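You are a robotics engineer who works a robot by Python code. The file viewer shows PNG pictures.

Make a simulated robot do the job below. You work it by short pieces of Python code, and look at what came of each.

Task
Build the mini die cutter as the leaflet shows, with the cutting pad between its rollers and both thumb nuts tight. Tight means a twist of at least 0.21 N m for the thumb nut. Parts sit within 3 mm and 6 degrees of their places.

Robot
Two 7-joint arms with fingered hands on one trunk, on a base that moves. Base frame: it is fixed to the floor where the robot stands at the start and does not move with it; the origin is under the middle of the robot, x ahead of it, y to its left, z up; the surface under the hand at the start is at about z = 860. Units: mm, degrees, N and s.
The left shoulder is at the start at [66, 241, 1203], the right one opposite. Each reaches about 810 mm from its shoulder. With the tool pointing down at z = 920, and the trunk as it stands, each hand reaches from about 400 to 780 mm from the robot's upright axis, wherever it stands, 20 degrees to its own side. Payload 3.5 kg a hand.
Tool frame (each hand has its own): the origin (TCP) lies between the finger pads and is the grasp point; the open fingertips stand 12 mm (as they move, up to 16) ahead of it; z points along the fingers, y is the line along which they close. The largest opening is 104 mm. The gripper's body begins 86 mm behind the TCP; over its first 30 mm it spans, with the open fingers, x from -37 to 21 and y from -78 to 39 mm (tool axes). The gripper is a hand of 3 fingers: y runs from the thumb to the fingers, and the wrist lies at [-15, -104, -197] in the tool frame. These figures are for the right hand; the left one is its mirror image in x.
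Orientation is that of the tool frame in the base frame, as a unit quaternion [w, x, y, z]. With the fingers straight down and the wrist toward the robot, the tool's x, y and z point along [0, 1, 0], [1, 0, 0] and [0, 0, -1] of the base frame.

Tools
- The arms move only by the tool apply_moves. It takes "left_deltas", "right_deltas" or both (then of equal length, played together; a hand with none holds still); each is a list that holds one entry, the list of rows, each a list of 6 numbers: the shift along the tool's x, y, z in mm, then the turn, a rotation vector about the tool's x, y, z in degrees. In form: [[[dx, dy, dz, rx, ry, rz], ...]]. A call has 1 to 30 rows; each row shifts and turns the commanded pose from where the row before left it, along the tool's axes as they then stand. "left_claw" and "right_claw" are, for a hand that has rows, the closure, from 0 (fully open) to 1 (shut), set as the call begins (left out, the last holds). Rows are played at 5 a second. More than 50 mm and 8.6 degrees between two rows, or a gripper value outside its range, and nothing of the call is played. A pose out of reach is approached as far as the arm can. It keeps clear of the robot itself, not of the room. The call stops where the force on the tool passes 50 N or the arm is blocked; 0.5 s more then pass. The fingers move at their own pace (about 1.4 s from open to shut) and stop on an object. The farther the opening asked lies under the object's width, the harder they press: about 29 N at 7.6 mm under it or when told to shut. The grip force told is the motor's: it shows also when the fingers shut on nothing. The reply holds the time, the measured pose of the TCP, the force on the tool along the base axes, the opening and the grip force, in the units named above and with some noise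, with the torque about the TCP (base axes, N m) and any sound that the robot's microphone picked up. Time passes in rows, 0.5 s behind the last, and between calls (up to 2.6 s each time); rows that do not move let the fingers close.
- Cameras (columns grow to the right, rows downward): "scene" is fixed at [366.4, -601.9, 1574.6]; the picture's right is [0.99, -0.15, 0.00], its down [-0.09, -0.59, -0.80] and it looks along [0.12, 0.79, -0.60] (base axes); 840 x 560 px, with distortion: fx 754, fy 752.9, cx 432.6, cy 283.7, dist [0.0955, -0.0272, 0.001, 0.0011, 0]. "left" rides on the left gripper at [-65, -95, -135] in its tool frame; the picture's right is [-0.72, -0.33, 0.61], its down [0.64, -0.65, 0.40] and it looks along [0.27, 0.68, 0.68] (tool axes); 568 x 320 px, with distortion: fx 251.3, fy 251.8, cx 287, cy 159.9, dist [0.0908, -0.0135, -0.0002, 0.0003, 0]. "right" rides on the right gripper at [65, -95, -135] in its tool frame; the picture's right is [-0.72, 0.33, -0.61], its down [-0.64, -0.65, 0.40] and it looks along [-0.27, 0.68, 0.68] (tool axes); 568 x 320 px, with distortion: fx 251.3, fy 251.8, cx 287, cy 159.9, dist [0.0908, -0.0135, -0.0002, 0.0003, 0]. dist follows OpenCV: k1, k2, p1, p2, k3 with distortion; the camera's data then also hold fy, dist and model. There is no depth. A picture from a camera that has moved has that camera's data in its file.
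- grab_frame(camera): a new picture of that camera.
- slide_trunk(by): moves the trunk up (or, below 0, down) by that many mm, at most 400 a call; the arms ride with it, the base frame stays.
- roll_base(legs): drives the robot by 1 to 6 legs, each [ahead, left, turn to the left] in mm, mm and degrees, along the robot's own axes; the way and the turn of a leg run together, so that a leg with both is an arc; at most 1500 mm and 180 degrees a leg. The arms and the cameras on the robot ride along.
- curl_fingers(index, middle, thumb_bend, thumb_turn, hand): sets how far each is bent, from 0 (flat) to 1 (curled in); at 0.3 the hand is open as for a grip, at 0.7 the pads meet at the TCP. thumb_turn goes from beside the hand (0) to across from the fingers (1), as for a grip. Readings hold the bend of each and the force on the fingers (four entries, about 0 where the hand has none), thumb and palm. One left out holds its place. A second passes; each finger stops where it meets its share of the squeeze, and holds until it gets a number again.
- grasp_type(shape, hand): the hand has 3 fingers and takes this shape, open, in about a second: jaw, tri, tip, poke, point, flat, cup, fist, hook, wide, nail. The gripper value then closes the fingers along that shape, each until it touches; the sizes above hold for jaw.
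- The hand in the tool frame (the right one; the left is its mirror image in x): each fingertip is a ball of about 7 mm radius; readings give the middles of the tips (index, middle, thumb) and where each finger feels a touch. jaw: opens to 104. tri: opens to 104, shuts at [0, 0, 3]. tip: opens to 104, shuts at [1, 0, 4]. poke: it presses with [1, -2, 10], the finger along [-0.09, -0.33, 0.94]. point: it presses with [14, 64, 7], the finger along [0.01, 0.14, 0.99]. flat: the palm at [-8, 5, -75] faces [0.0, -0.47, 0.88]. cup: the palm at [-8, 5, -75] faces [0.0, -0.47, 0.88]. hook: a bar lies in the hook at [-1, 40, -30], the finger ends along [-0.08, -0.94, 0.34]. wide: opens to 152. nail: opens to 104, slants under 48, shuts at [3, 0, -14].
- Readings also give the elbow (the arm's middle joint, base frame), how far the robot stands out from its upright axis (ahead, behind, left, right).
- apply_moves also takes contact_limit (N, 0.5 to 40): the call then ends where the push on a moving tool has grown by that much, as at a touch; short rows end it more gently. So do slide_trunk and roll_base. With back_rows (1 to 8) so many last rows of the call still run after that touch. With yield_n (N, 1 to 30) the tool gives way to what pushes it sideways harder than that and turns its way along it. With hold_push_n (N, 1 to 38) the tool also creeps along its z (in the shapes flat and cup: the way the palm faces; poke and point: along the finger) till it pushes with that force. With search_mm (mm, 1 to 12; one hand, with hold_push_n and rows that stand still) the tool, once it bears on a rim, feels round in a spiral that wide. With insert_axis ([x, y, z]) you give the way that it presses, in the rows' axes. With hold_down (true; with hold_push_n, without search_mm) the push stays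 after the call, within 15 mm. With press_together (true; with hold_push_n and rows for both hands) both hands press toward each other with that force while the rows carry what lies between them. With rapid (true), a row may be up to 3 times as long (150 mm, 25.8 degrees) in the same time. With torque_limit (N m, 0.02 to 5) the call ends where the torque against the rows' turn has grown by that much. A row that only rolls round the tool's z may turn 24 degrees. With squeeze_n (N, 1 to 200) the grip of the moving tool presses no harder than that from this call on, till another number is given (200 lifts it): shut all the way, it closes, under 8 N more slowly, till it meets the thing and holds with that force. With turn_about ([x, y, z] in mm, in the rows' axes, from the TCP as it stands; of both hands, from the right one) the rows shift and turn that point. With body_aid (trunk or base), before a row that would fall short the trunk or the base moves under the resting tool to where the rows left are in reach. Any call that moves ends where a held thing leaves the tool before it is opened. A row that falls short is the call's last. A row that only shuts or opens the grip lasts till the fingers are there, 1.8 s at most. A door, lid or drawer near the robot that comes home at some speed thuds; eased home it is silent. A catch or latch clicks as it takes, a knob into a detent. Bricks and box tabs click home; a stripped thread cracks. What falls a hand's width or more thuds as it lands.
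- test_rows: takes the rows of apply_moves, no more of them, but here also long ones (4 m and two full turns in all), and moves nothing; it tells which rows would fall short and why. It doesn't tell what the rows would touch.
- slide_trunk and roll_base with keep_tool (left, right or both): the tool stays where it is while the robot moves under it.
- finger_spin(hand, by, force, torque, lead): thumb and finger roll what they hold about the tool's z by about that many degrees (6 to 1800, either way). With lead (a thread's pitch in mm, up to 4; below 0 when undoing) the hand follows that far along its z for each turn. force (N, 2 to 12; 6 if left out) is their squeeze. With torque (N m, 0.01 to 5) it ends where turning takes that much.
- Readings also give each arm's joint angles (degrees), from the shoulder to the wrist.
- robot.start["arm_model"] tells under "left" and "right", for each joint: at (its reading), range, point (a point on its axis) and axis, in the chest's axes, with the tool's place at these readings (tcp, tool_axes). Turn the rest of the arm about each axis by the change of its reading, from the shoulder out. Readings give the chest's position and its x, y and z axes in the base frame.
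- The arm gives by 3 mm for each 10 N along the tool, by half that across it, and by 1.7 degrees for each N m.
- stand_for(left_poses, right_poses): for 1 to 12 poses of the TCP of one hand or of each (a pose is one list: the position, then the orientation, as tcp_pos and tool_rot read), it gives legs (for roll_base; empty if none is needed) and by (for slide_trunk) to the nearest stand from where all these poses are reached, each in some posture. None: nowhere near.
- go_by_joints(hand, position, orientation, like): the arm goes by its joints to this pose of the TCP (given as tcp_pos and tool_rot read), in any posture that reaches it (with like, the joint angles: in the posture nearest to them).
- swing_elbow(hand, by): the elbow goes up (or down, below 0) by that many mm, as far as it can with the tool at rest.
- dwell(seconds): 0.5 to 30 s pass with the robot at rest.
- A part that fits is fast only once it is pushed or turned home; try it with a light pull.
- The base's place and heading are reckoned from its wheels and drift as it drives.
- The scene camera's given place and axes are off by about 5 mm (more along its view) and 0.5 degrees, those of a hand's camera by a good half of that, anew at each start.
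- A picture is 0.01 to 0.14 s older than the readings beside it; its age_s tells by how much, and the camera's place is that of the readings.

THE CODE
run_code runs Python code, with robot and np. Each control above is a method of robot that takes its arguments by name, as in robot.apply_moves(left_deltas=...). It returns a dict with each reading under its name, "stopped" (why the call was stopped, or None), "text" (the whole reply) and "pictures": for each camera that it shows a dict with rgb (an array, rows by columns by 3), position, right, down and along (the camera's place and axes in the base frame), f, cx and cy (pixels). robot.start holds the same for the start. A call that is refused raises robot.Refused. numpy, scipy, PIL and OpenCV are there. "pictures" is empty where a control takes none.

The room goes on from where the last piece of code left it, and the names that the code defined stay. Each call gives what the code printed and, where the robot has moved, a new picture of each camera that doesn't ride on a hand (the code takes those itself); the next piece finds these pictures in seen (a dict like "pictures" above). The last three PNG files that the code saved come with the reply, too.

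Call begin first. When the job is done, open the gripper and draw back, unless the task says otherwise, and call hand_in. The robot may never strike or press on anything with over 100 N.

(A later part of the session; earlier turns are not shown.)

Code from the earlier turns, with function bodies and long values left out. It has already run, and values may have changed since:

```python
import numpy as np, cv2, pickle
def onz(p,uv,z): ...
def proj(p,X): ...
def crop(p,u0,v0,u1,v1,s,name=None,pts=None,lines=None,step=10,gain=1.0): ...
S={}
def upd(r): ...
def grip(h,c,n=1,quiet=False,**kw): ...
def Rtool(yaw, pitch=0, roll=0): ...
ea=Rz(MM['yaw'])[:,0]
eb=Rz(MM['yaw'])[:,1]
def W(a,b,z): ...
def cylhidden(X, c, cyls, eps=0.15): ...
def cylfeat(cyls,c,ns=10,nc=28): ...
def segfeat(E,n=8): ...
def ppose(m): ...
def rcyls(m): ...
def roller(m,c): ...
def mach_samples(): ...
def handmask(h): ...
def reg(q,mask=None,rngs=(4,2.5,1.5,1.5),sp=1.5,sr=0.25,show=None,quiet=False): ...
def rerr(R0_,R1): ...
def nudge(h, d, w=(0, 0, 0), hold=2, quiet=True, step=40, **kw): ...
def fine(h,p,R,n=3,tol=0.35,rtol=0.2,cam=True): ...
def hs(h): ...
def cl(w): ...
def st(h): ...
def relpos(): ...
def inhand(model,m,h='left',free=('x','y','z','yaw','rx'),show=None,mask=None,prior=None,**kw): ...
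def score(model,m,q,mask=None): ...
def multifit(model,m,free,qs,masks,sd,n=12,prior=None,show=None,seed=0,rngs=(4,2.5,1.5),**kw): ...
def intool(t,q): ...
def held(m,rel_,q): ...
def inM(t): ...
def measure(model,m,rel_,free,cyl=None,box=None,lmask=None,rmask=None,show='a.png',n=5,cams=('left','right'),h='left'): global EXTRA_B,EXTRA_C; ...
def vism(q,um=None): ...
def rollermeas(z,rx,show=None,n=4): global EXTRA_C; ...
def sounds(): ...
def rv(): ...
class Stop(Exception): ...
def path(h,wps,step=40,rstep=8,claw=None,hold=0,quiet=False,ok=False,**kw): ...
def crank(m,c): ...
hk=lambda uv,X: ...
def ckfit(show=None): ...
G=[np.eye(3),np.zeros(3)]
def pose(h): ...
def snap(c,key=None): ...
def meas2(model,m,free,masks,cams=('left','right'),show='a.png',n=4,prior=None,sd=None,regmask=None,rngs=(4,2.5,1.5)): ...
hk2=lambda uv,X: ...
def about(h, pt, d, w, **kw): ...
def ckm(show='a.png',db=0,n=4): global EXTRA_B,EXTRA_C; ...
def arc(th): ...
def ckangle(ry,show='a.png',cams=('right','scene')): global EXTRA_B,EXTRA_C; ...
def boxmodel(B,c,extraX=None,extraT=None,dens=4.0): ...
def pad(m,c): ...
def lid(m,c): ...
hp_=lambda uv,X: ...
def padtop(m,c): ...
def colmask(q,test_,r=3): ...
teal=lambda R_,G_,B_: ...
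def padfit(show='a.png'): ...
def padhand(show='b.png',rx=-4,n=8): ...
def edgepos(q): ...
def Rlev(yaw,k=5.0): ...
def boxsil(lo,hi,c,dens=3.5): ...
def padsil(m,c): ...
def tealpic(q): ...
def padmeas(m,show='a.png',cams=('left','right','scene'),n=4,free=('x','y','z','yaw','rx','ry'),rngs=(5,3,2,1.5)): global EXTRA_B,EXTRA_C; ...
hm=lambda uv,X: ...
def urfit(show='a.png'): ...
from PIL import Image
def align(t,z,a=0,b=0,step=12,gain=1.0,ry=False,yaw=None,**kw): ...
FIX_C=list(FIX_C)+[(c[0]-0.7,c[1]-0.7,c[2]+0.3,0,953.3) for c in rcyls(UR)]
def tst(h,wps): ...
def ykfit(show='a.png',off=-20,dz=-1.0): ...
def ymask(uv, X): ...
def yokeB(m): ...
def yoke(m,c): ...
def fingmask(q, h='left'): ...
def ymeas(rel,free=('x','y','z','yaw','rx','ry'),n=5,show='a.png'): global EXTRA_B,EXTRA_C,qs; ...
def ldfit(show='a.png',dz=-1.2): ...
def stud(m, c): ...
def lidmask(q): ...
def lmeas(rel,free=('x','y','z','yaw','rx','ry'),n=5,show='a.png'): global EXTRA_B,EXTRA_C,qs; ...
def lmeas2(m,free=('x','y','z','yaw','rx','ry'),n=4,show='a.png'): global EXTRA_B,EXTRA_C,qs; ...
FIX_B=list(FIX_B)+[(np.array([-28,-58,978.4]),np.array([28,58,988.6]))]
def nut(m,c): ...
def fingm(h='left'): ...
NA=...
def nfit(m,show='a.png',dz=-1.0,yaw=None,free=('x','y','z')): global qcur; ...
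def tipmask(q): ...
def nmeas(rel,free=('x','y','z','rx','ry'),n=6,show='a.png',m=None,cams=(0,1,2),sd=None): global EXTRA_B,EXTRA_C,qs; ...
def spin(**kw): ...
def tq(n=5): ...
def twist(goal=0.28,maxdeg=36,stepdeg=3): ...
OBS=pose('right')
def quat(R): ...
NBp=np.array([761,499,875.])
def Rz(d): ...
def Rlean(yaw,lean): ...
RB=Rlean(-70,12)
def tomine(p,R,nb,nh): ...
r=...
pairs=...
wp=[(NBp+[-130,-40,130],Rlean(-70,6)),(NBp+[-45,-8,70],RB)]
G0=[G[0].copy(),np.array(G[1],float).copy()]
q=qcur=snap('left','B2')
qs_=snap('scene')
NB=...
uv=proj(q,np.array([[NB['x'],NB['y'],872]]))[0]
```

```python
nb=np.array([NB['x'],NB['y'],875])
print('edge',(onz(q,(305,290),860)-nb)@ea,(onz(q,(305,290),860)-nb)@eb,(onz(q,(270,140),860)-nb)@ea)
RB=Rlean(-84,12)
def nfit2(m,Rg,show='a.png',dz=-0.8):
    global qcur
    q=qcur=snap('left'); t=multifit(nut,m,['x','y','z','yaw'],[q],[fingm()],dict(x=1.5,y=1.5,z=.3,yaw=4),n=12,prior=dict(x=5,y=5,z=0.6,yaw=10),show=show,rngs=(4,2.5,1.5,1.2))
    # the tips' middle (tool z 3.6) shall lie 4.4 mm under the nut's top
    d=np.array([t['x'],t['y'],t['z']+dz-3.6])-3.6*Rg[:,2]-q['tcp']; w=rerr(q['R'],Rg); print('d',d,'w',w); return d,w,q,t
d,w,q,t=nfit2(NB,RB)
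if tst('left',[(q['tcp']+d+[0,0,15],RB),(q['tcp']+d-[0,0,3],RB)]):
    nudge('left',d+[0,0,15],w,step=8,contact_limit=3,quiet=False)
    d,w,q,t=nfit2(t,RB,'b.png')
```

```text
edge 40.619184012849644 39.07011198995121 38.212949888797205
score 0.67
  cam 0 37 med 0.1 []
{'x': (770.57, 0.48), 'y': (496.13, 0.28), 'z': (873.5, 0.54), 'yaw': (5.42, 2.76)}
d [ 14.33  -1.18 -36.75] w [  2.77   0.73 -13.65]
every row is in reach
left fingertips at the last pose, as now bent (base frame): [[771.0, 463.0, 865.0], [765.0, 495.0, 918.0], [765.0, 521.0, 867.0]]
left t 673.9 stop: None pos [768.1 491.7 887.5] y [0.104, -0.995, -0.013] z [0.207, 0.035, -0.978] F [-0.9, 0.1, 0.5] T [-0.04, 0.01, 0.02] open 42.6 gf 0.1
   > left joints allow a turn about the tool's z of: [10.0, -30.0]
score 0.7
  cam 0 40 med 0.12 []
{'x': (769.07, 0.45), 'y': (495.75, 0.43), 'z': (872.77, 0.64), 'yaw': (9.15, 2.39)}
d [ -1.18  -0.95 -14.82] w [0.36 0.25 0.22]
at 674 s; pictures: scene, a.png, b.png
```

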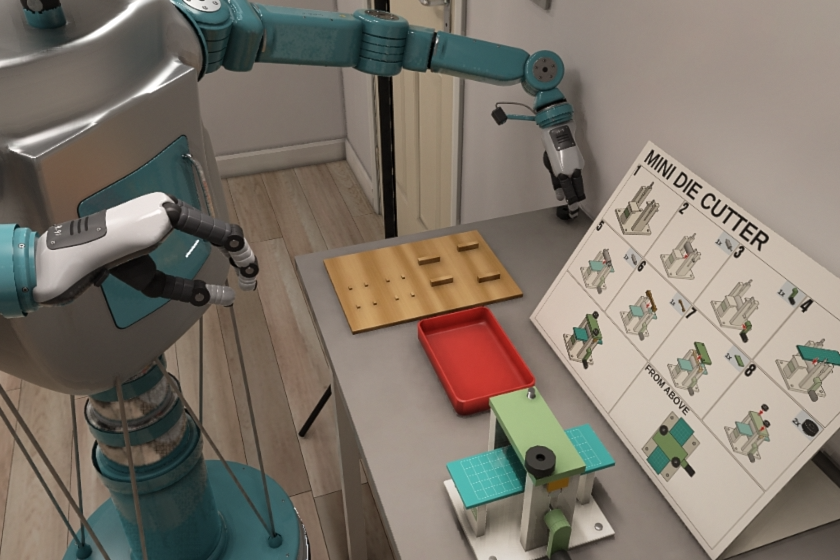

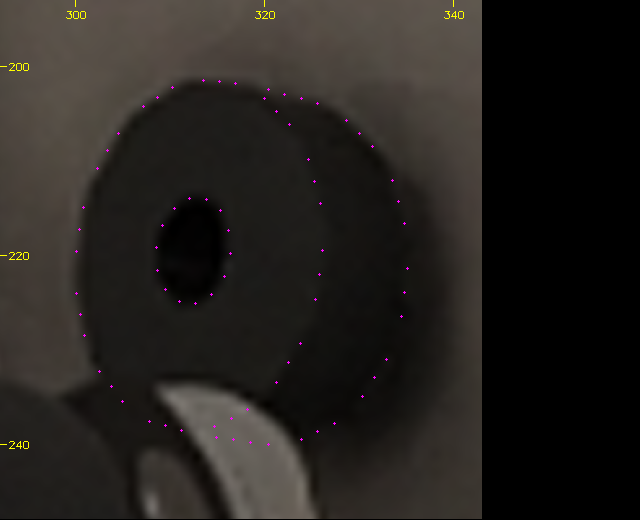

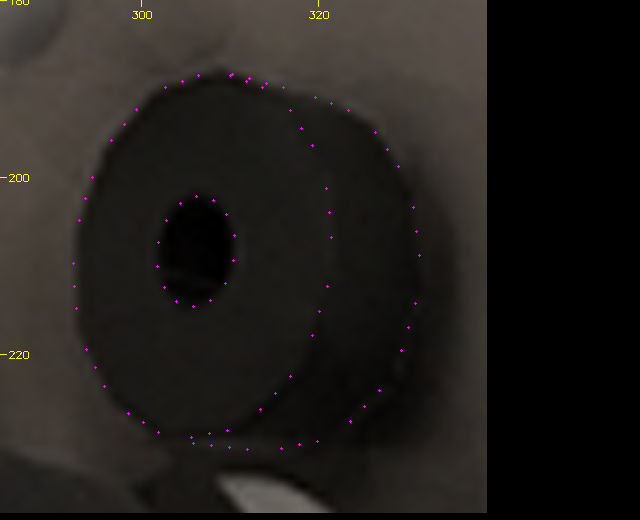

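```python
bias=q['R']@np.array([-1.0,-1.2,-2.0]); print('bias',bias)
nudge('left',[d[0]+bias[0],d[1]+bias[1],-8],step=4,contact_limit=2.5,quiet=False)
nudge('left',[0,0,-10],step=0.8,contact_limit=2,quiet=False)
hs('left')
d,w,q,t=nfit2(dict(t,z=874),RB,'b.png'); print('corrected',d+bias)
qs_=snap('scene'); crop(qs_,540,180,600,230,14,'c.png',gain=1.5)
```

```text
bias [-1.51  1.03  1.76]
left t 675.1 stop: None pos [764.8 492.4 880. ] y [0.106, -0.994, -0.013] z [0.207, 0.035, -0.978] F [-0.7, 0.2, 0.7] T [0.02, 0.0, 0.0] open 42.6 gf 0.2
   > left joints allow a turn about the tool's z of: [10.0, -30.0]
left t 678.0 stop: stopped in row 12 (left hand): the force on the tool changed by as much as was asked; the commanded pose now lies on the row's line, as far along as the tool got pos [763.8 492.2 874.2] y [0.106, -0.994, -0.013] z [0.207, 0.035, -0.978] F [0.4, 0.6, 0.9] T [-0.02, 0.02, -0.01] open 42.6 gf 0.0
   > left joints allow a turn about the tool's z of: [10.0, -30.0]
   > stopped in row 12 (left hand): the force on the tool changed by as much as was asked; the commanded pose now lies on the row's line, as far along as the tool got
  tips [[-0.1, 28.7, 4.1], [7.9, -4.6, -48.2], [-0.6, -29.6, 3.1]] ff [0.7, 0.0, 0.1, 0.0, 0.0, 0.0] open 42.6 gf 0.0 F [0.4, 0.6, 0.9] T [-0.02, 0.02, -0.01] q [68.7, 57.2, -67.1, 43.8, 115.9, -58.7, -86.9]
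score 0.41
  cam 0 17 med 0.28 []
{'x': (769.81, 0.51), 'y': (495.52, 0.51), 'z': (874.28, 0.6), 'yaw': (14.66, 2.67)}
d [ 2.67 -0.99 -0.23] w [0.34 0.22 0.18]
corrected [1.15 0.04 1.53]
at 678 s; pictures: scene, b.png, c.png
```

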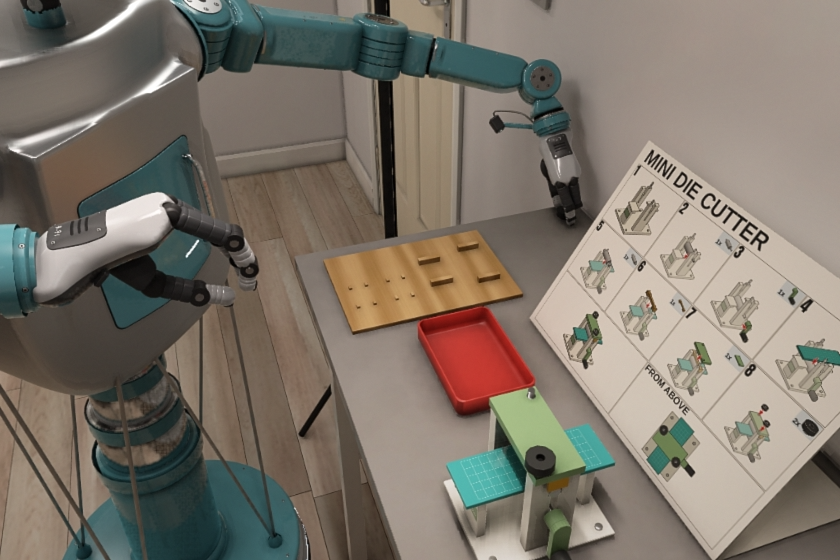

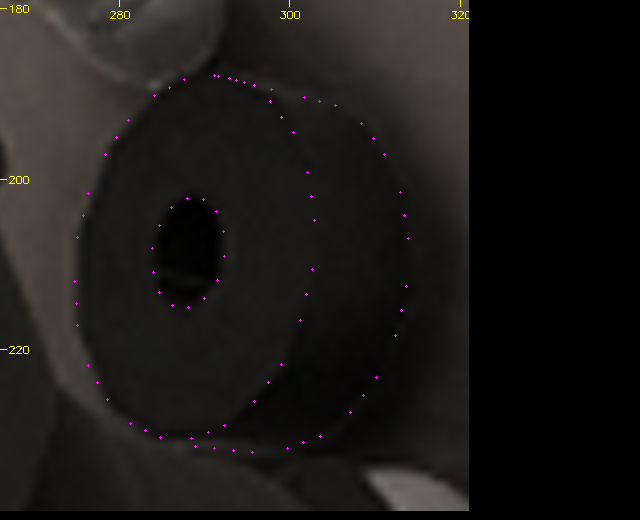

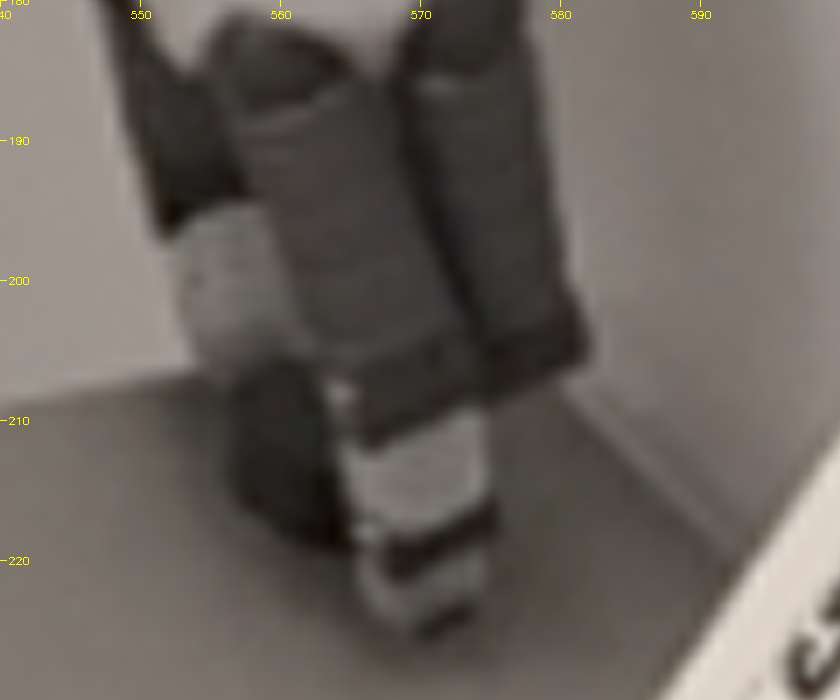

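```python
nudge('left',[1.3,0,1.3],hold=2)
grip('left',1.0,2,squeeze_n=12); hs('left')
nudge('left',[-3,0,12],step=4,hold=1,quiet=False); hs('left')
nudge('left',[-50,-15,30],step=12,hold=2,quiet=False); hs('left')
q=qcur=snap('left'); qs_=snap('scene')
crop(q,255,165,335,245,10,'b.png',gain=2.2)
uv=proj(qs_,np.array([q['tcp']]))[0]; crop(qs_,int(uv[0])-30,int(uv[1])-25,int(uv[0])+30,int(uv[1])+25,14,'c.png',gain=1.5)
```

```text
left t 680.5 stop: None pos [763.5 492.1 873.8] y [0.106, -0.994, -0.013] z [0.207, 0.035, -0.978] F [-0.2, 0.7, 0.2] T [0.01, 0.03, 0.02] open 20.1 gf 11.7
   > left joints allow a turn about the tool's z of: [10.0, -30.0]
  tips [[-1.1, 15.6, 4.1], [7.6, -2.4, -54.8], [0.8, -21.3, 3.5]] ff [12.2, 0.1, 0.1, 0.0, 12.1, 0.1] open 20.1 gf 11.7 F [-0.2, 0.7, 0.2] T [0.01, 0.03, 0.02] q [69.1, 56.6, -67.0, 42.6, 115.8, -59.2, -87.3]
left t 681.7 stop: None pos [761.  492.4 886.7] y [0.106, -0.994, -0.013] z [0.207, 0.035, -0.978] F [0.5, 0.3, -0.3] T [0.03, -0.05, 0.0] open 19.6 gf 12.1
   > left joints allow a turn about the tool's z of: [10.0, -30.0]
  tips [[0.9, 16.2, 3.8], [7.1, -3.2, -58.3], [0.8, -21.3, 3.5]] ff [11.6, 0.0, 0.0, 0.0, 11.7, 0.0] open 19.6 gf 12.1 F [0.5, 0.3, -0.3] T [0.03, -0.05, 0.0] q [69.5, 58.9, -67.1, 47.0, 114.9, -59.1, -84.4]
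left t 683.4 stop: None pos [711.  476.9 914.7] y [0.102, -0.995, -0.013] z [0.209, 0.034, -0.977] F [0.2, -0.1, 0.5] T [-0.01, -0.03, 0.0] open 19.6 gf 11.7
   > left joints allow a turn about the tool's z of: [70.0, -30.0]
  tips [[0.9, 16.2, 3.8], [7.1, -3.2, -58.3], [0.8, -21.3, 3.5]] ff [11.8, 0.1, 0.1, 0.1, 11.7, 0.0] open 19.6 gf 11.7 F [0.2, -0.1, 0.5] T [-0.01, -0.03, 0.0] q [68.1, 72.3, -67.8, 75.3, 110.0, -53.2, -66.8]
at 683 s; pictures: scene, b.png, c.png
```

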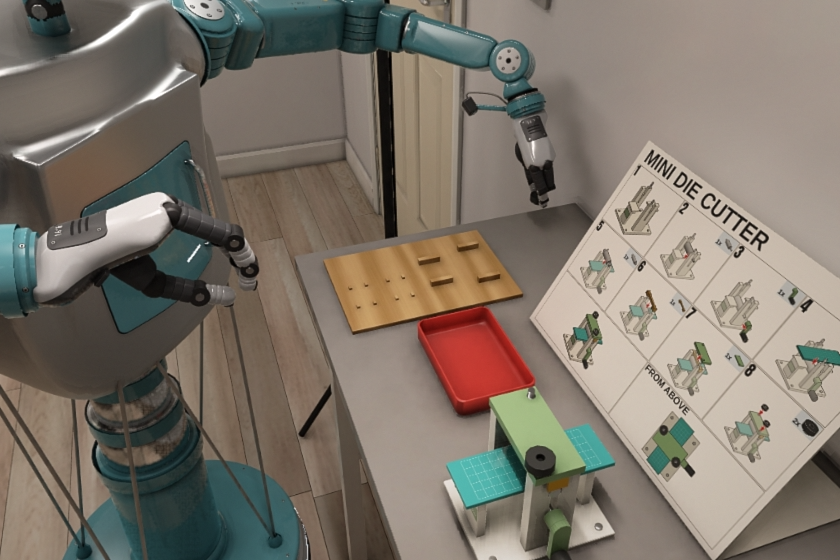

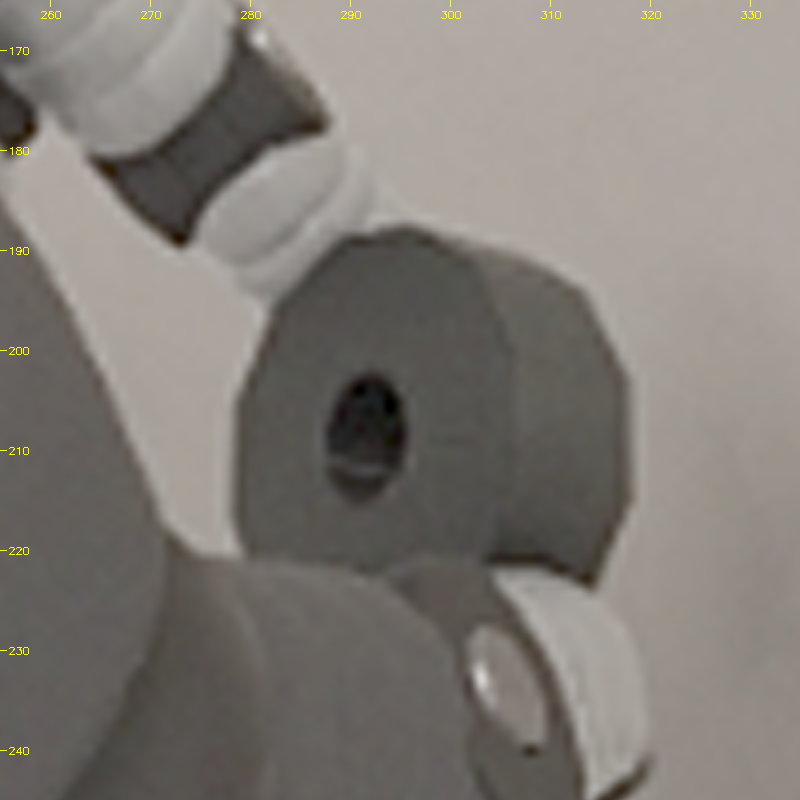

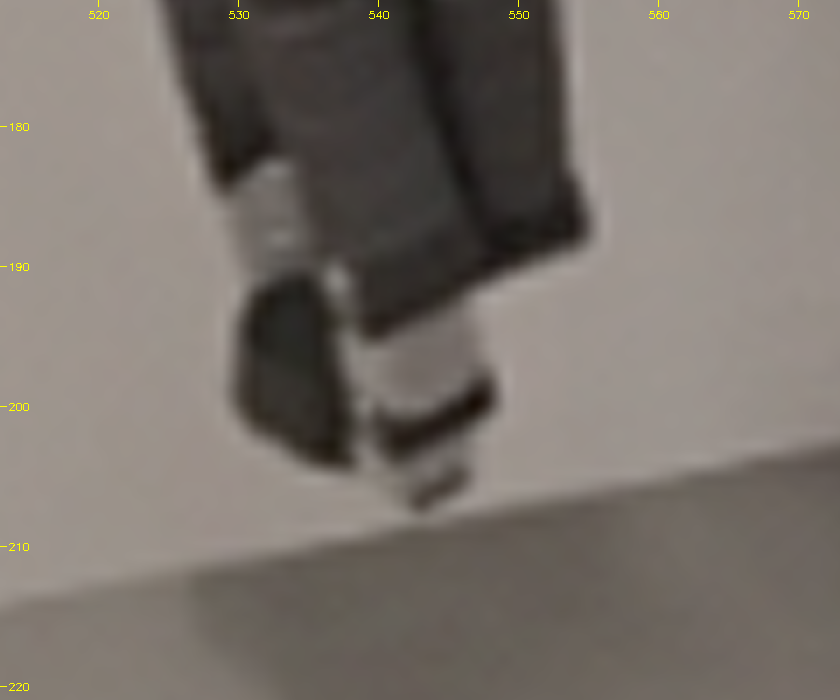

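```python
p0,Rn=pose('left')
tgt=np.array([680,435,886.])
path('left',[(tgt,Rn)],step=12,hold=1,contact_limit=3)
nudge('left',[0,0,-16],step=1,contact_limit=2,quiet=False)
hs('left')
grip('left',cl(43),2)
nudge('left',[0,0,18],step=6,hold=1,contact_limit=3,quiet=False)
q=qcur=snap('left')
NB=multifit(nut,dict(NB,x=680,y=435,z=875,yaw=6),['x','y','z','yaw'],[q],[fingm()],dict(x=2,y=2,z=.3,yaw=10),n=25,prior=dict(x=8,y=8,z=0.7,yaw=30),show='a.png',rngs=(4,2.5,1.5,1.2))
Image.fromarray(q['rgb']).resize((1136,640),Image.BICUBIC).save('c.png')
```

```text
left t 686.4 stop: None pos [677.3 430.4 886.8] y [0.102, -0.995, -0.013] z [0.207, 0.034, -0.978] F [-0.4, 0.1, -0.3] T [-0.02, -0.01, -0.02] open 19.8 gf 12.3
   > left joints allow a turn about the tool's z of: [130.0, -20.0]
left t 690.4 stop: stopped in row 17 (left hand): the force on the tool changed by as much as was asked; the commanded pose now lies on the row's line, as far along as the tool got pos [678.4 432.1 873.4] y [0.106, -0.994, -0.013] z [0.205, 0.035, -0.978] F [0.4, 1.0, 0.9] T [0.03, 0.01, -0.01] open 20.1 gf 11.8
   > left joints allow a turn about the tool's z of: [130.0, -20.0]
   > stopped in row 17 (left hand): the force on the tool changed by as much as was asked; the commanded pose now lies on the row's line, as far along as the tool got
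  tips [[0.9, 16.2, 3.8], [8.2, -2.4, -57.7], [0.8, -21.3, 3.5]] ff [12.4, 0.1, 0.0, 0.0, 12.4, 0.0] open 20.1 gf 11.8 F [0.4, 1.0, 0.9] T [0.03, 0.01, -0.01] q [63.3, 70.6, -70.1, 84.3, 102.5, -43.5, -56.6]
left t 692.0 stop: None pos [678.5 432.1 873.1] y [0.106, -0.994, -0.013] z [0.205, 0.035, -0.978] F [-0.1, -0.3, 0.9] T [0.01, 0.02, 0.01] open 44.3 gf 0.1
   > left joints allow a turn about the tool's z of: [130.0, -20.0]
left t 693.0 stop: None pos [678.3 431.7 891.8] y [0.106, -0.994, -0.013] z [0.207, 0.035, -0.978] F [0.0, 0.1, -0.8] T [-0.01, 0.01, -0.03] open 43.9 gf 0.1
   > left joints allow a turn about the tool's z of: [130.0, -20.0]
score 0.66
  cam 0 39 med 0.1 []
{'x': (681.43, 0.43), 'y': (436.48, 0.41), 'z': (873.86, 0.61), 'yaw': (7.85, 2.61)}
at 693 s; pictures: scene, a.png, c.png
```

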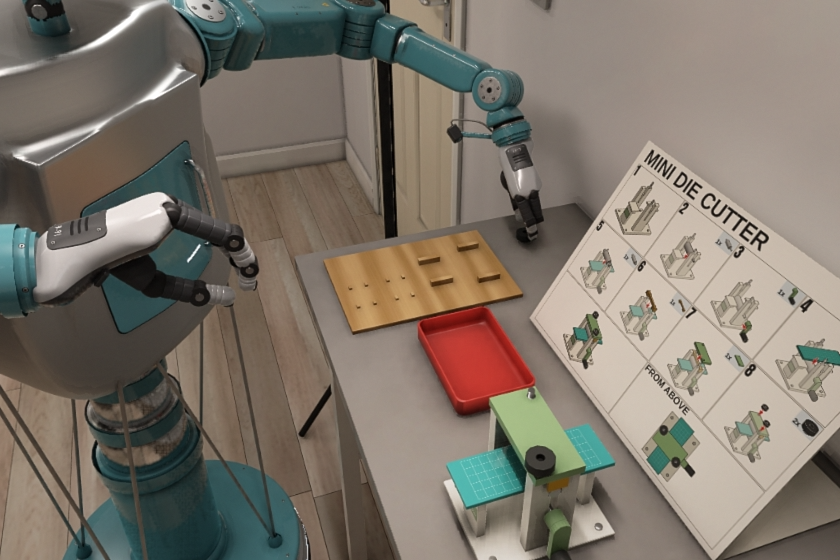

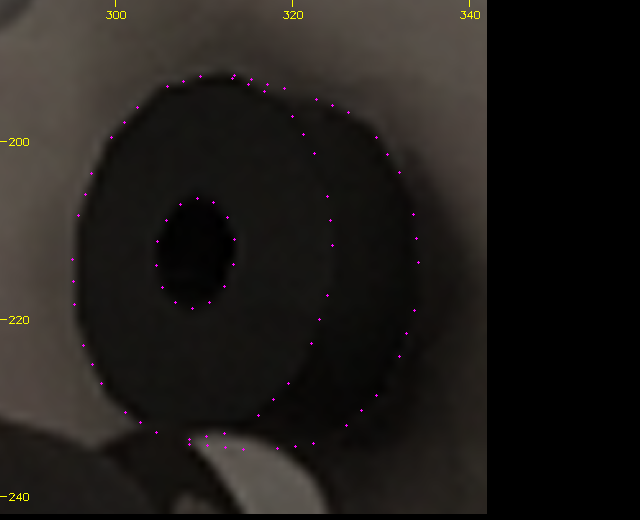

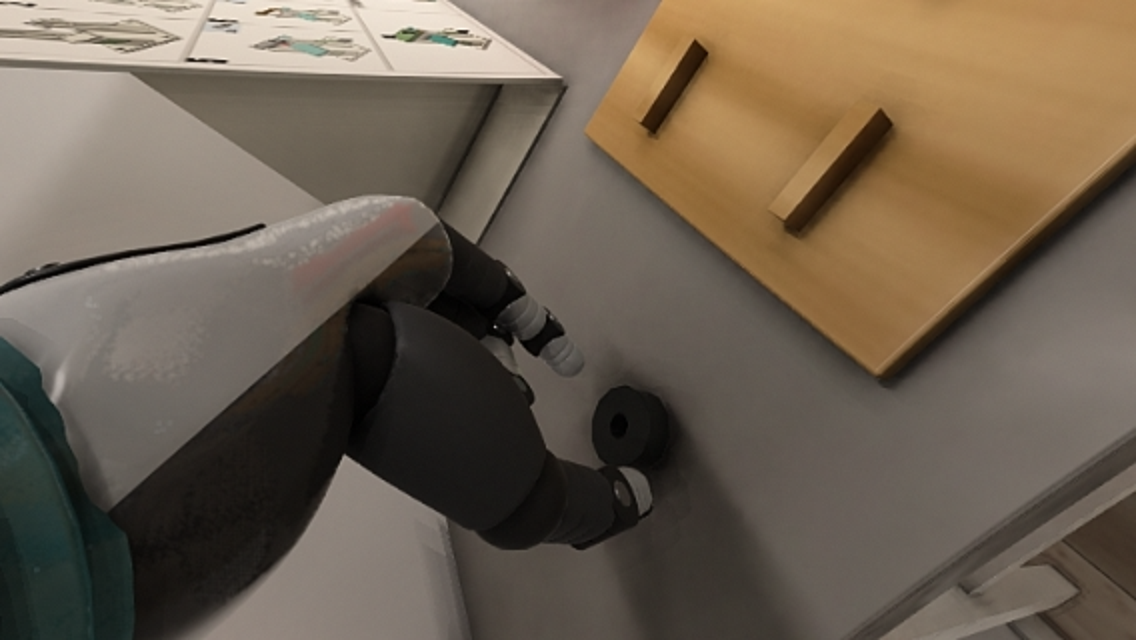

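```python
RB=Rtool(-53,0)
d,w,q,t=nfit2(NB,RB)
if tst('left',[(q['tcp']+d+[0,0,18],RB),(q['tcp']+d-[0,0,3],RB)]):
    path('left',[(q['tcp']+d+[0,0,18],RB)],step=8,rstep=5,hold=2,contact_limit=3)
    d,w,q,t=nfit2(t,RB,'b.png'); bias=q['R']@np.array([-0.7,-0.9,-1.5])
    nudge('left',[d[0]+bias[0],d[1]+bias[1],-10],w*0.6,step=4,contact_limit=2.5,quiet=False)
    nudge('left',[0,0,-12],step=0.8,contact_limit=2,quiet=False)
    hs('left')
    d,w,q,t=nfit2(t,RB,'c.png'); print('corrected',d+bias)
```

```text
score 0.67
  cam 0 39 med 0.1 []
{'x': (681.74, 0.34), 'y': (436.19, 0.33), 'z': (873.4, 0.49), 'yaw': (7.83, 2.52)}
d [  1.09   1.19 -18.38] w [-5.2  11.12 31.01]
every row is in reach
left fingertips at the last pose, as now bent (base frame): [[697.0, 407.0, 865.0], [684.0, 439.0, 916.0], [662.0, 454.0, 866.0]]
left t 695.0 stop: None pos [677.7 431.2 890.2] y [0.601, -0.799, -0.006] z [-0.002, 0.006, -1.0] F [1.0, 0.3, 0.2] T [0.05, 0.02, 0.01] open 43.9 gf 0.1
   > left joints allow a turn about the tool's z of: [80.0, -180.0]
score 0.9
  cam 0 45 med 0.09 []
{'x': (682.43, 0.35), 'y': (437.01, 0.17), 'z': (873.97, 0.52), 'yaw': (4.18, 1.81)}
d [  0.63   1.54 -17.01] w [-0.16 -0.01  0.07]
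left t 696.2 stop: None pos [678.8 432.1 879.6] y [0.602, -0.799, 0.003] z [-0.003, -0.005, -1.0] F [0.6, 0.0, -0.1] T [0.03, -0.01, -0.02] open 43.9 gf 0.0
   > left joints allow a turn about the tool's z of: [80.0, -180.0]
left t 699.3 stop: stopped in row 13 (left hand): the force on the tool changed by as much as was asked; the commanded pose now lies on the row's line, as far along as the tool got pos [679.3 432.1 872.8] y [0.599, -0.8, 0.003] z [-0.003, -0.005, -1.0] F [0.2, 0.4, 0.6] T [0.02, 0.03, 0.0] open 43.9 gf 0.0
   > left joints allow a turn about the tool's z of: [70.0, -180.0]
   > stopped in row 13 (left hand): the force on the tool changed by as much as was asked; the commanded pose now lies on the row's line, as far along as the tool got
  tips [[-0.3, 29.4, 3.3], [9.1, -3.7, -46.6], [0.1, -28.9, 2.7]] ff [0.0, 0.0, 0.0, 0.1, 0.4, 0.0] open 43.9 gf 0.0 F [0.2, 0.4, 0.6] T [0.02, 0.03, 0.0] q [63.1, 72.0, -71.4, 88.2, 87.3, -38.9, -11.1]
score 0.76
  cam 0 36 med 0.12 []
{'x': (682.59, 0.42), 'y': (436.81, 0.22), 'z': (874.57, 0.59), 'yaw': (3.32, 1.82)}
d [0.01 0.4  1.52] w [ 0.3  -0.08  0.17]
corrected [-1.09  0.69  3.02]
at 699 s; pictures: scene, a.png, b.png, c.png
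```

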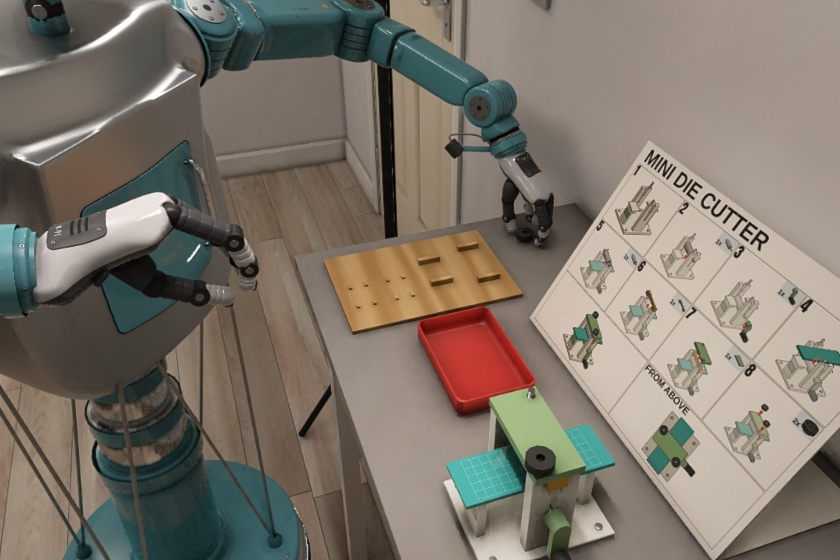

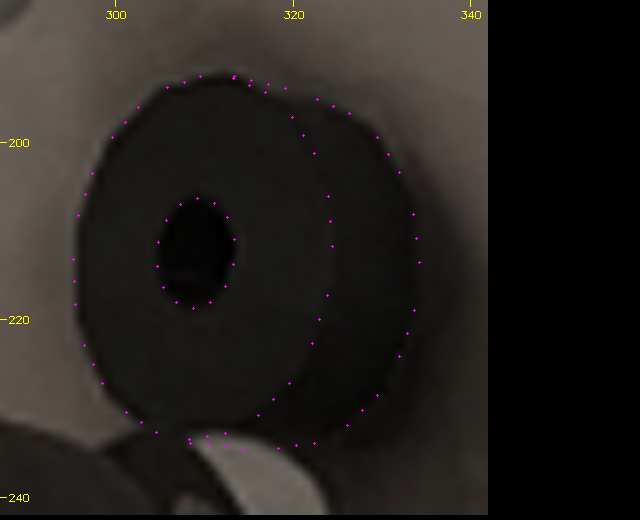

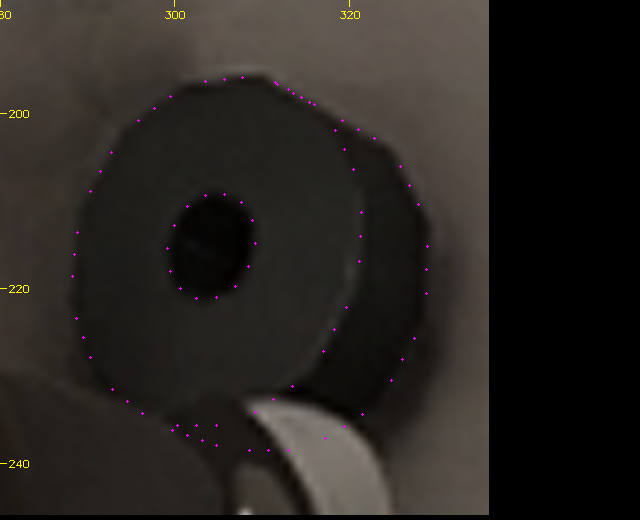

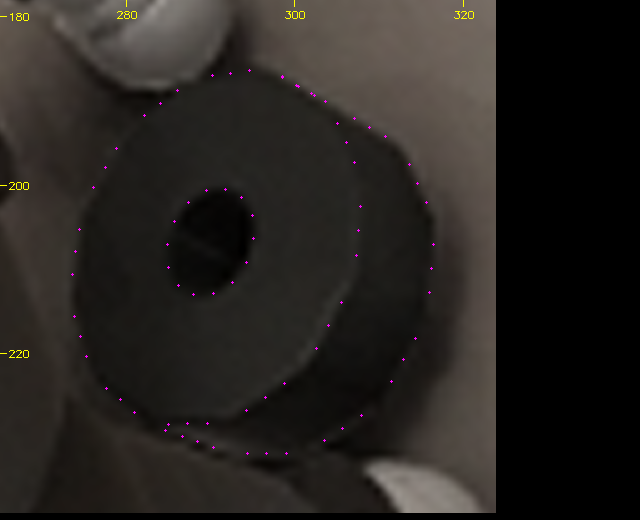

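```python
nudge('left',[-0.3,0.2,1.6],[0,0,-2.5],hold=2)
grip('left',1.0,2,squeeze_n=11); hs('left')
nudge('left',[0,0,25],step=6,hold=2,quiet=False); hs('left')
q=qcur=snap('left'); qs_=snap('scene')
m=dict(NA,x=q['tcp'][0],y=q['tcp'][1],z=q['tcp'][2]+1,yaw=-55.5)
t=multifit(nut,m,['x','y','z','rx','ry'],[q],[fingm()],dict(x=1.2,y=1.2,z=1,rx=3,ry=3),n=10,prior=dict(x=3,y=3,z=1,rx=10,ry=10),show='a.png',rngs=(3,2,1.5,1.2))
_=intool(t,q)
wp=[(np.array([650,420,1000.]),Rtool(-55,0)),(np.array([541,366,1080.]),Rtool(-55,0))]
if tst('left',wp): path('left',wp,step=25,hold=1)
hs('left'); print(S['left_elbow'])
```

```text
left t 701.6 stop: None pos [678.5 432.5 873.6] y [0.564, -0.826, 0.003] z [-0.003, -0.005, -1.0] F [0.3, -0.1, 0.2] T [-0.01, 0.02, 0.0] open 26.9 gf 4.8
   > left joints allow a turn about the tool's z of: [70.0, -180.0]
  tips [[-1.5, 19.8, 4.4], [8.9, -3.6, -52.4], [0.0, -19.0, 2.0]] ff [8.2, 0.0, 0.0, 0.1, 8.4, 0.1] open 26.9 gf 4.8 F [0.3, -0.1, 0.2] T [-0.01, 0.02, 0.0] q [63.0, 71.8, -70.8, 87.1, 90.6, -39.8, -16.4]
left t 703.1 stop: None pos [677.1 432.2 898.6] y [0.563, -0.826, 0.003] z [-0.001, -0.004, -1.0] F [0.1, -0.2, 0.2] T [0.03, 0.01, 0.03] open 25.9 gf 5.0
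   > left joints allow a turn about the tool's z of: [80.0, -190.0]
  tips [[-0.3, 21.1, 3.3], [8.7, -2.6, -57.3], [0.6, -19.5, 2.8]] ff [4.3, 0.0, 0.0, 0.1, 4.4, 0.1] open 25.9 gf 5.0 F [0.1, -0.2, 0.2] T [0.03, 0.01, 0.03] q [65.0, 73.2, -69.4, 89.3, 90.4, -43.2, -14.8]
score 0.79
  cam 0 23 med 0.09 []
{'x': (682.54, 0.6), 'y': (435.65, 0.33), 'z': (900.22, 0.85), 'rx': (1.41, 1.39), 'ry': (1.37, 1.42)}
in tool [ 0.32  0.83 -1.96] rot [1.75 1.57 0.26]
every row is in reach
left fingertips at the last pose, as now bent (base frame): [[551.0, 344.0, 1075.0], [545.0, 368.0, 1136.0], [528.0, 377.0, 1076.0]]
left t 706.0 stop: None pos [ 539.6  360.1 1079. ] y [0.572, -0.82, -0.002] z [-0.001, 0.002, -1.0] F [0.2, 0.7, 0.3] T [-0.01, -0.01, 0.0] open 27.0 gf 4.9
   > left joints allow a turn about the tool's z of: [190.0, -160.0]
  tips [[-0.2, 20.3, 3.5], [8.5, -1.7, -58.6], [0.6, -19.5, 2.8]] ff [4.3, 0.0, 0.0, 0.0, 4.5, 0.0] open 27.0 gf 4.9 F [0.2, 0.7, 0.3] T [-0.01, -0.01, 0.0] q [81.9, 76.4, -56.8, 126.2, 82.5, -73.2, 25.0]
[420.6, 712.3, 1191.6]
at 706 s; pictures: scene, a.png
```

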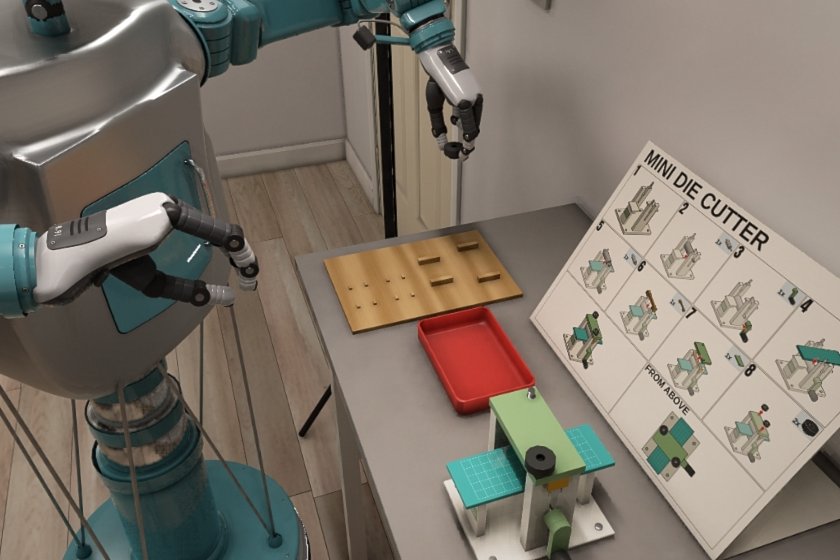

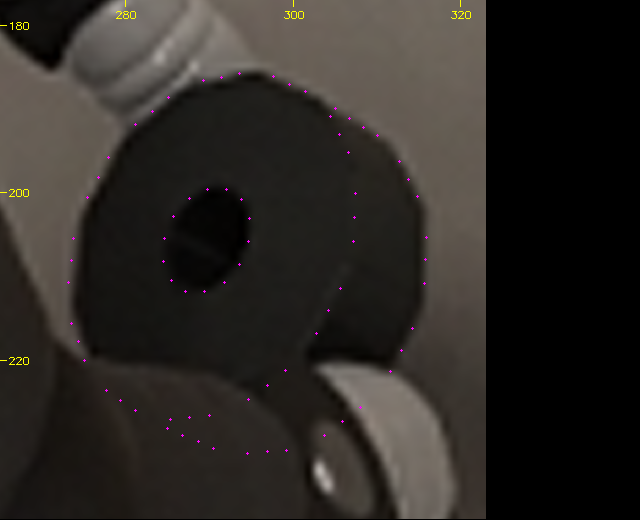

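```python
G[1]=G0[1].copy()
r=upd(robot.roll_base(legs=[[0,0,30.3]])); print(r['stopped'],S['robot x, y, heading']); hs('left')
x,y,hd=S['robot x, y, heading']; dv=Rz(-hd)@np.array([29.5-x,-158-y,0])
if not r['stopped']:
    r=upd(robot.roll_base(legs=[[float(dv[0]),float(dv[1]),0]])); print(r['stopped'],S['robot x, y, heading'])
hs('left'); sounds()
wp=[(np.array([480,-380,1040.]),Rtool(40,45)),(OBS[0]+[0,0,25],OBS[1])]
if tst('right',wp): path('right',wp,step=30,hold=2,contact_limit=5)
qr=snap('right'); Image.fromarray(qr['rgb']).resize((1136,640),Image.BICUBIC).save('b.png')
ql=snap('left'); Image.fromarray(ql['rgb']).resize((1136,640),Image.BICUBIC).save('c.png')
```

```text
None [11.4, 334.9, -0.1]
  tips [[0.2, 19.8, 3.1], [9.2, -3.2, -58.1], [0.6, -19.5, 2.8]] ff [4.0, 0.0, 0.0, 0.1, 4.2, 0.0] open 27.4 gf 4.9 F [-0.1, -0.1, -0.3] T [-0.01, -0.04, 0.02] q [81.8, 76.5, -56.8, 126.3, 82.3, -73.0, 25.4]
None [28.6, -148.8, 0.1]
  tips [[0.2, 19.8, 3.1], [9.2, -3.2, -58.1], [0.6, -19.5, 2.8]] ff [3.9, 0.1, 0.0, 0.0, 4.4, 0.0] open 27.4 gf 4.6 F [0.8, -0.3, -0.6] T [0.03, 0.01, 0.0] q [81.8, 76.4, -56.8, 126.3, 82.3, -73.1, 25.4]
every row is in reach
right fingertips at the last pose, as now bent (base frame): [[525.0, -316.0, 972.0], [537.0, -328.0, 972.0], [518.0, -332.0, 953.0]]
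right t 721.9 stop: None pos [ 522.1 -328.5  964.7] y [0.433, 0.435, 0.79] z [0.558, 0.559, -0.614] F [0.4, -0.1, 0.3] T [-0.03, -0.02, -0.01] open 9.4 gf 0.1
   > right joints allow a turn about the tool's z of: [160.0, 0.0]
at 722 s; pictures: scene, b.png, c.png
```

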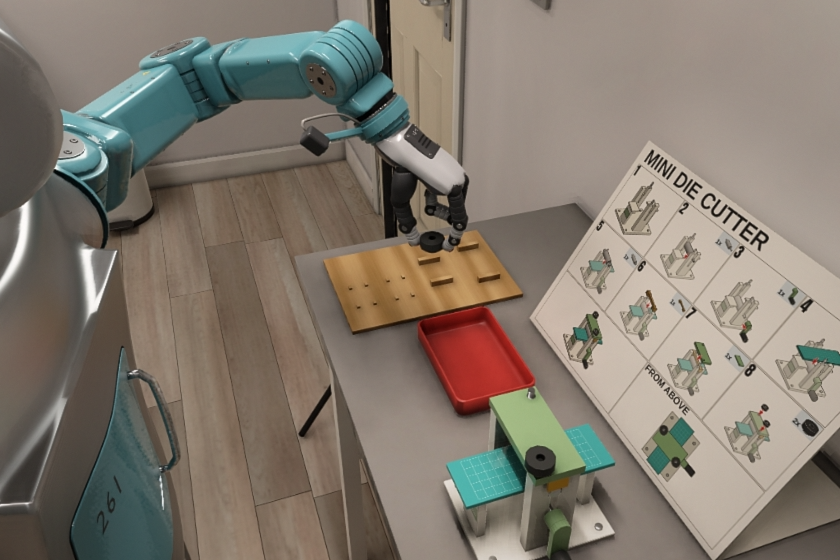

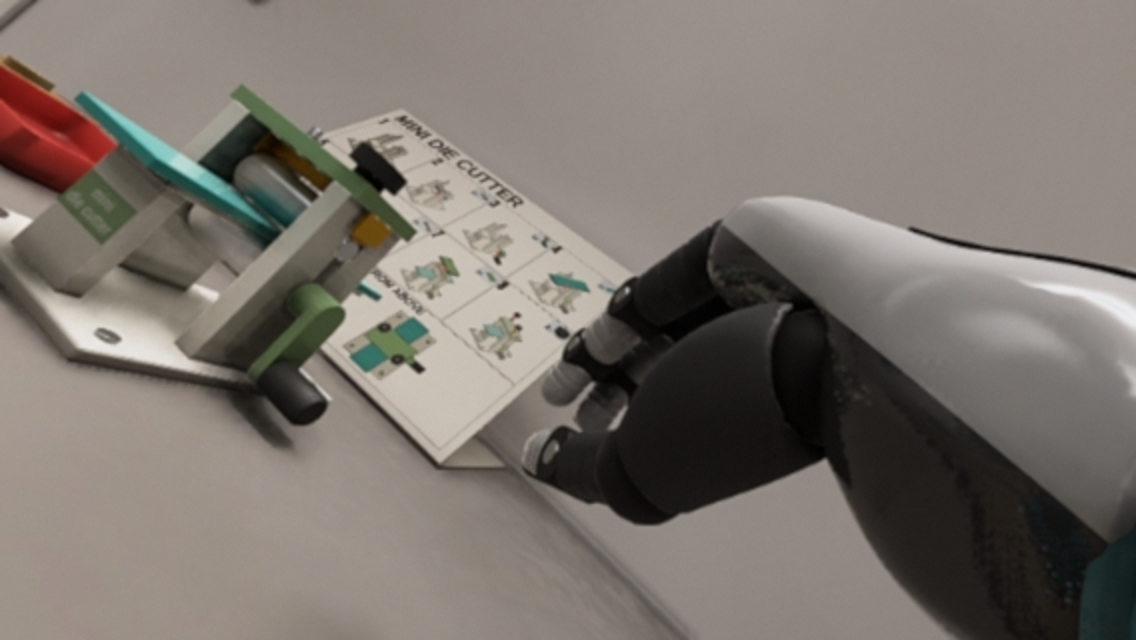

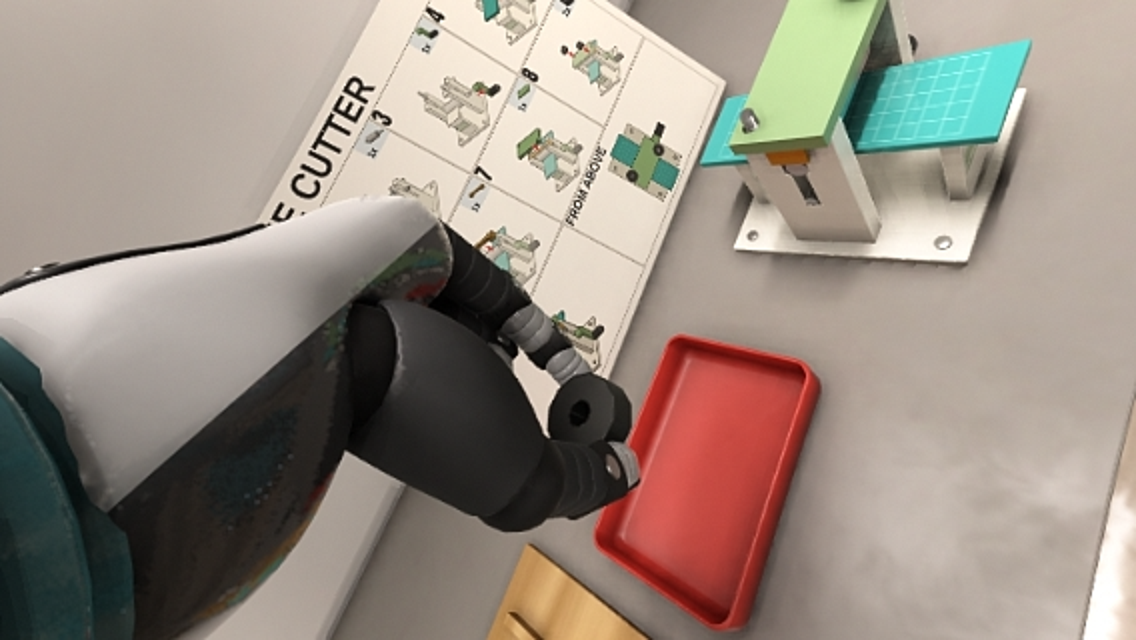

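```python
for q_,uv,X in [(ql,(484,130.5),W(-76.2,62.1,865)),(ql,(366.5,123.5),W(76.2,62.1,865)),(ql,(365.5,70.5),W(28,57.8,988.1)),(ql,(413,68),W(-26,57.6,988.1)),(qr,(36,176),W(-76.2,-62.1,865))]:
    print(X-onz(q_,uv,X[2]))
FIX_B=list(FIX_B)+[(np.array([-32,-60.5,988.5]),np.array([-1.5,-30,1004.6]))]
EXTRA_B=list(FIX_B); EXTRA_C=list(FIX_C)
a_=reg(ql,handmask('left'),rngs=(9,6,4,2.5,1.5),sp=6,sr=0.8,show='a.png'); b_=reg(qr,handmask('right'),rngs=(9,6,4,2.5,1.5),sp=6,sr=0.8,show='b.png')
```

```text
[-0.08  3.36  0.  ]
[-0.6   3.76 -0.  ]
[-0.34  5.8   0.  ]
[1.31 2.27 0.  ]
[2.8  8.34 0.  ]
reg n 166 med 0.14 [ 0.44  2.14 -0.19  0.02  0.13 -0.09] shift at machine (a,b,z) [-0.21  2.22 -1.07]
reg n 186 med 0.26 [-1.06 -2.22  2.81  0.1   0.34 -0.14] shift at machine (a,b,z) [0.81 3.86 0.1 ]
at 722 s; pictures: a.png, b.png
```

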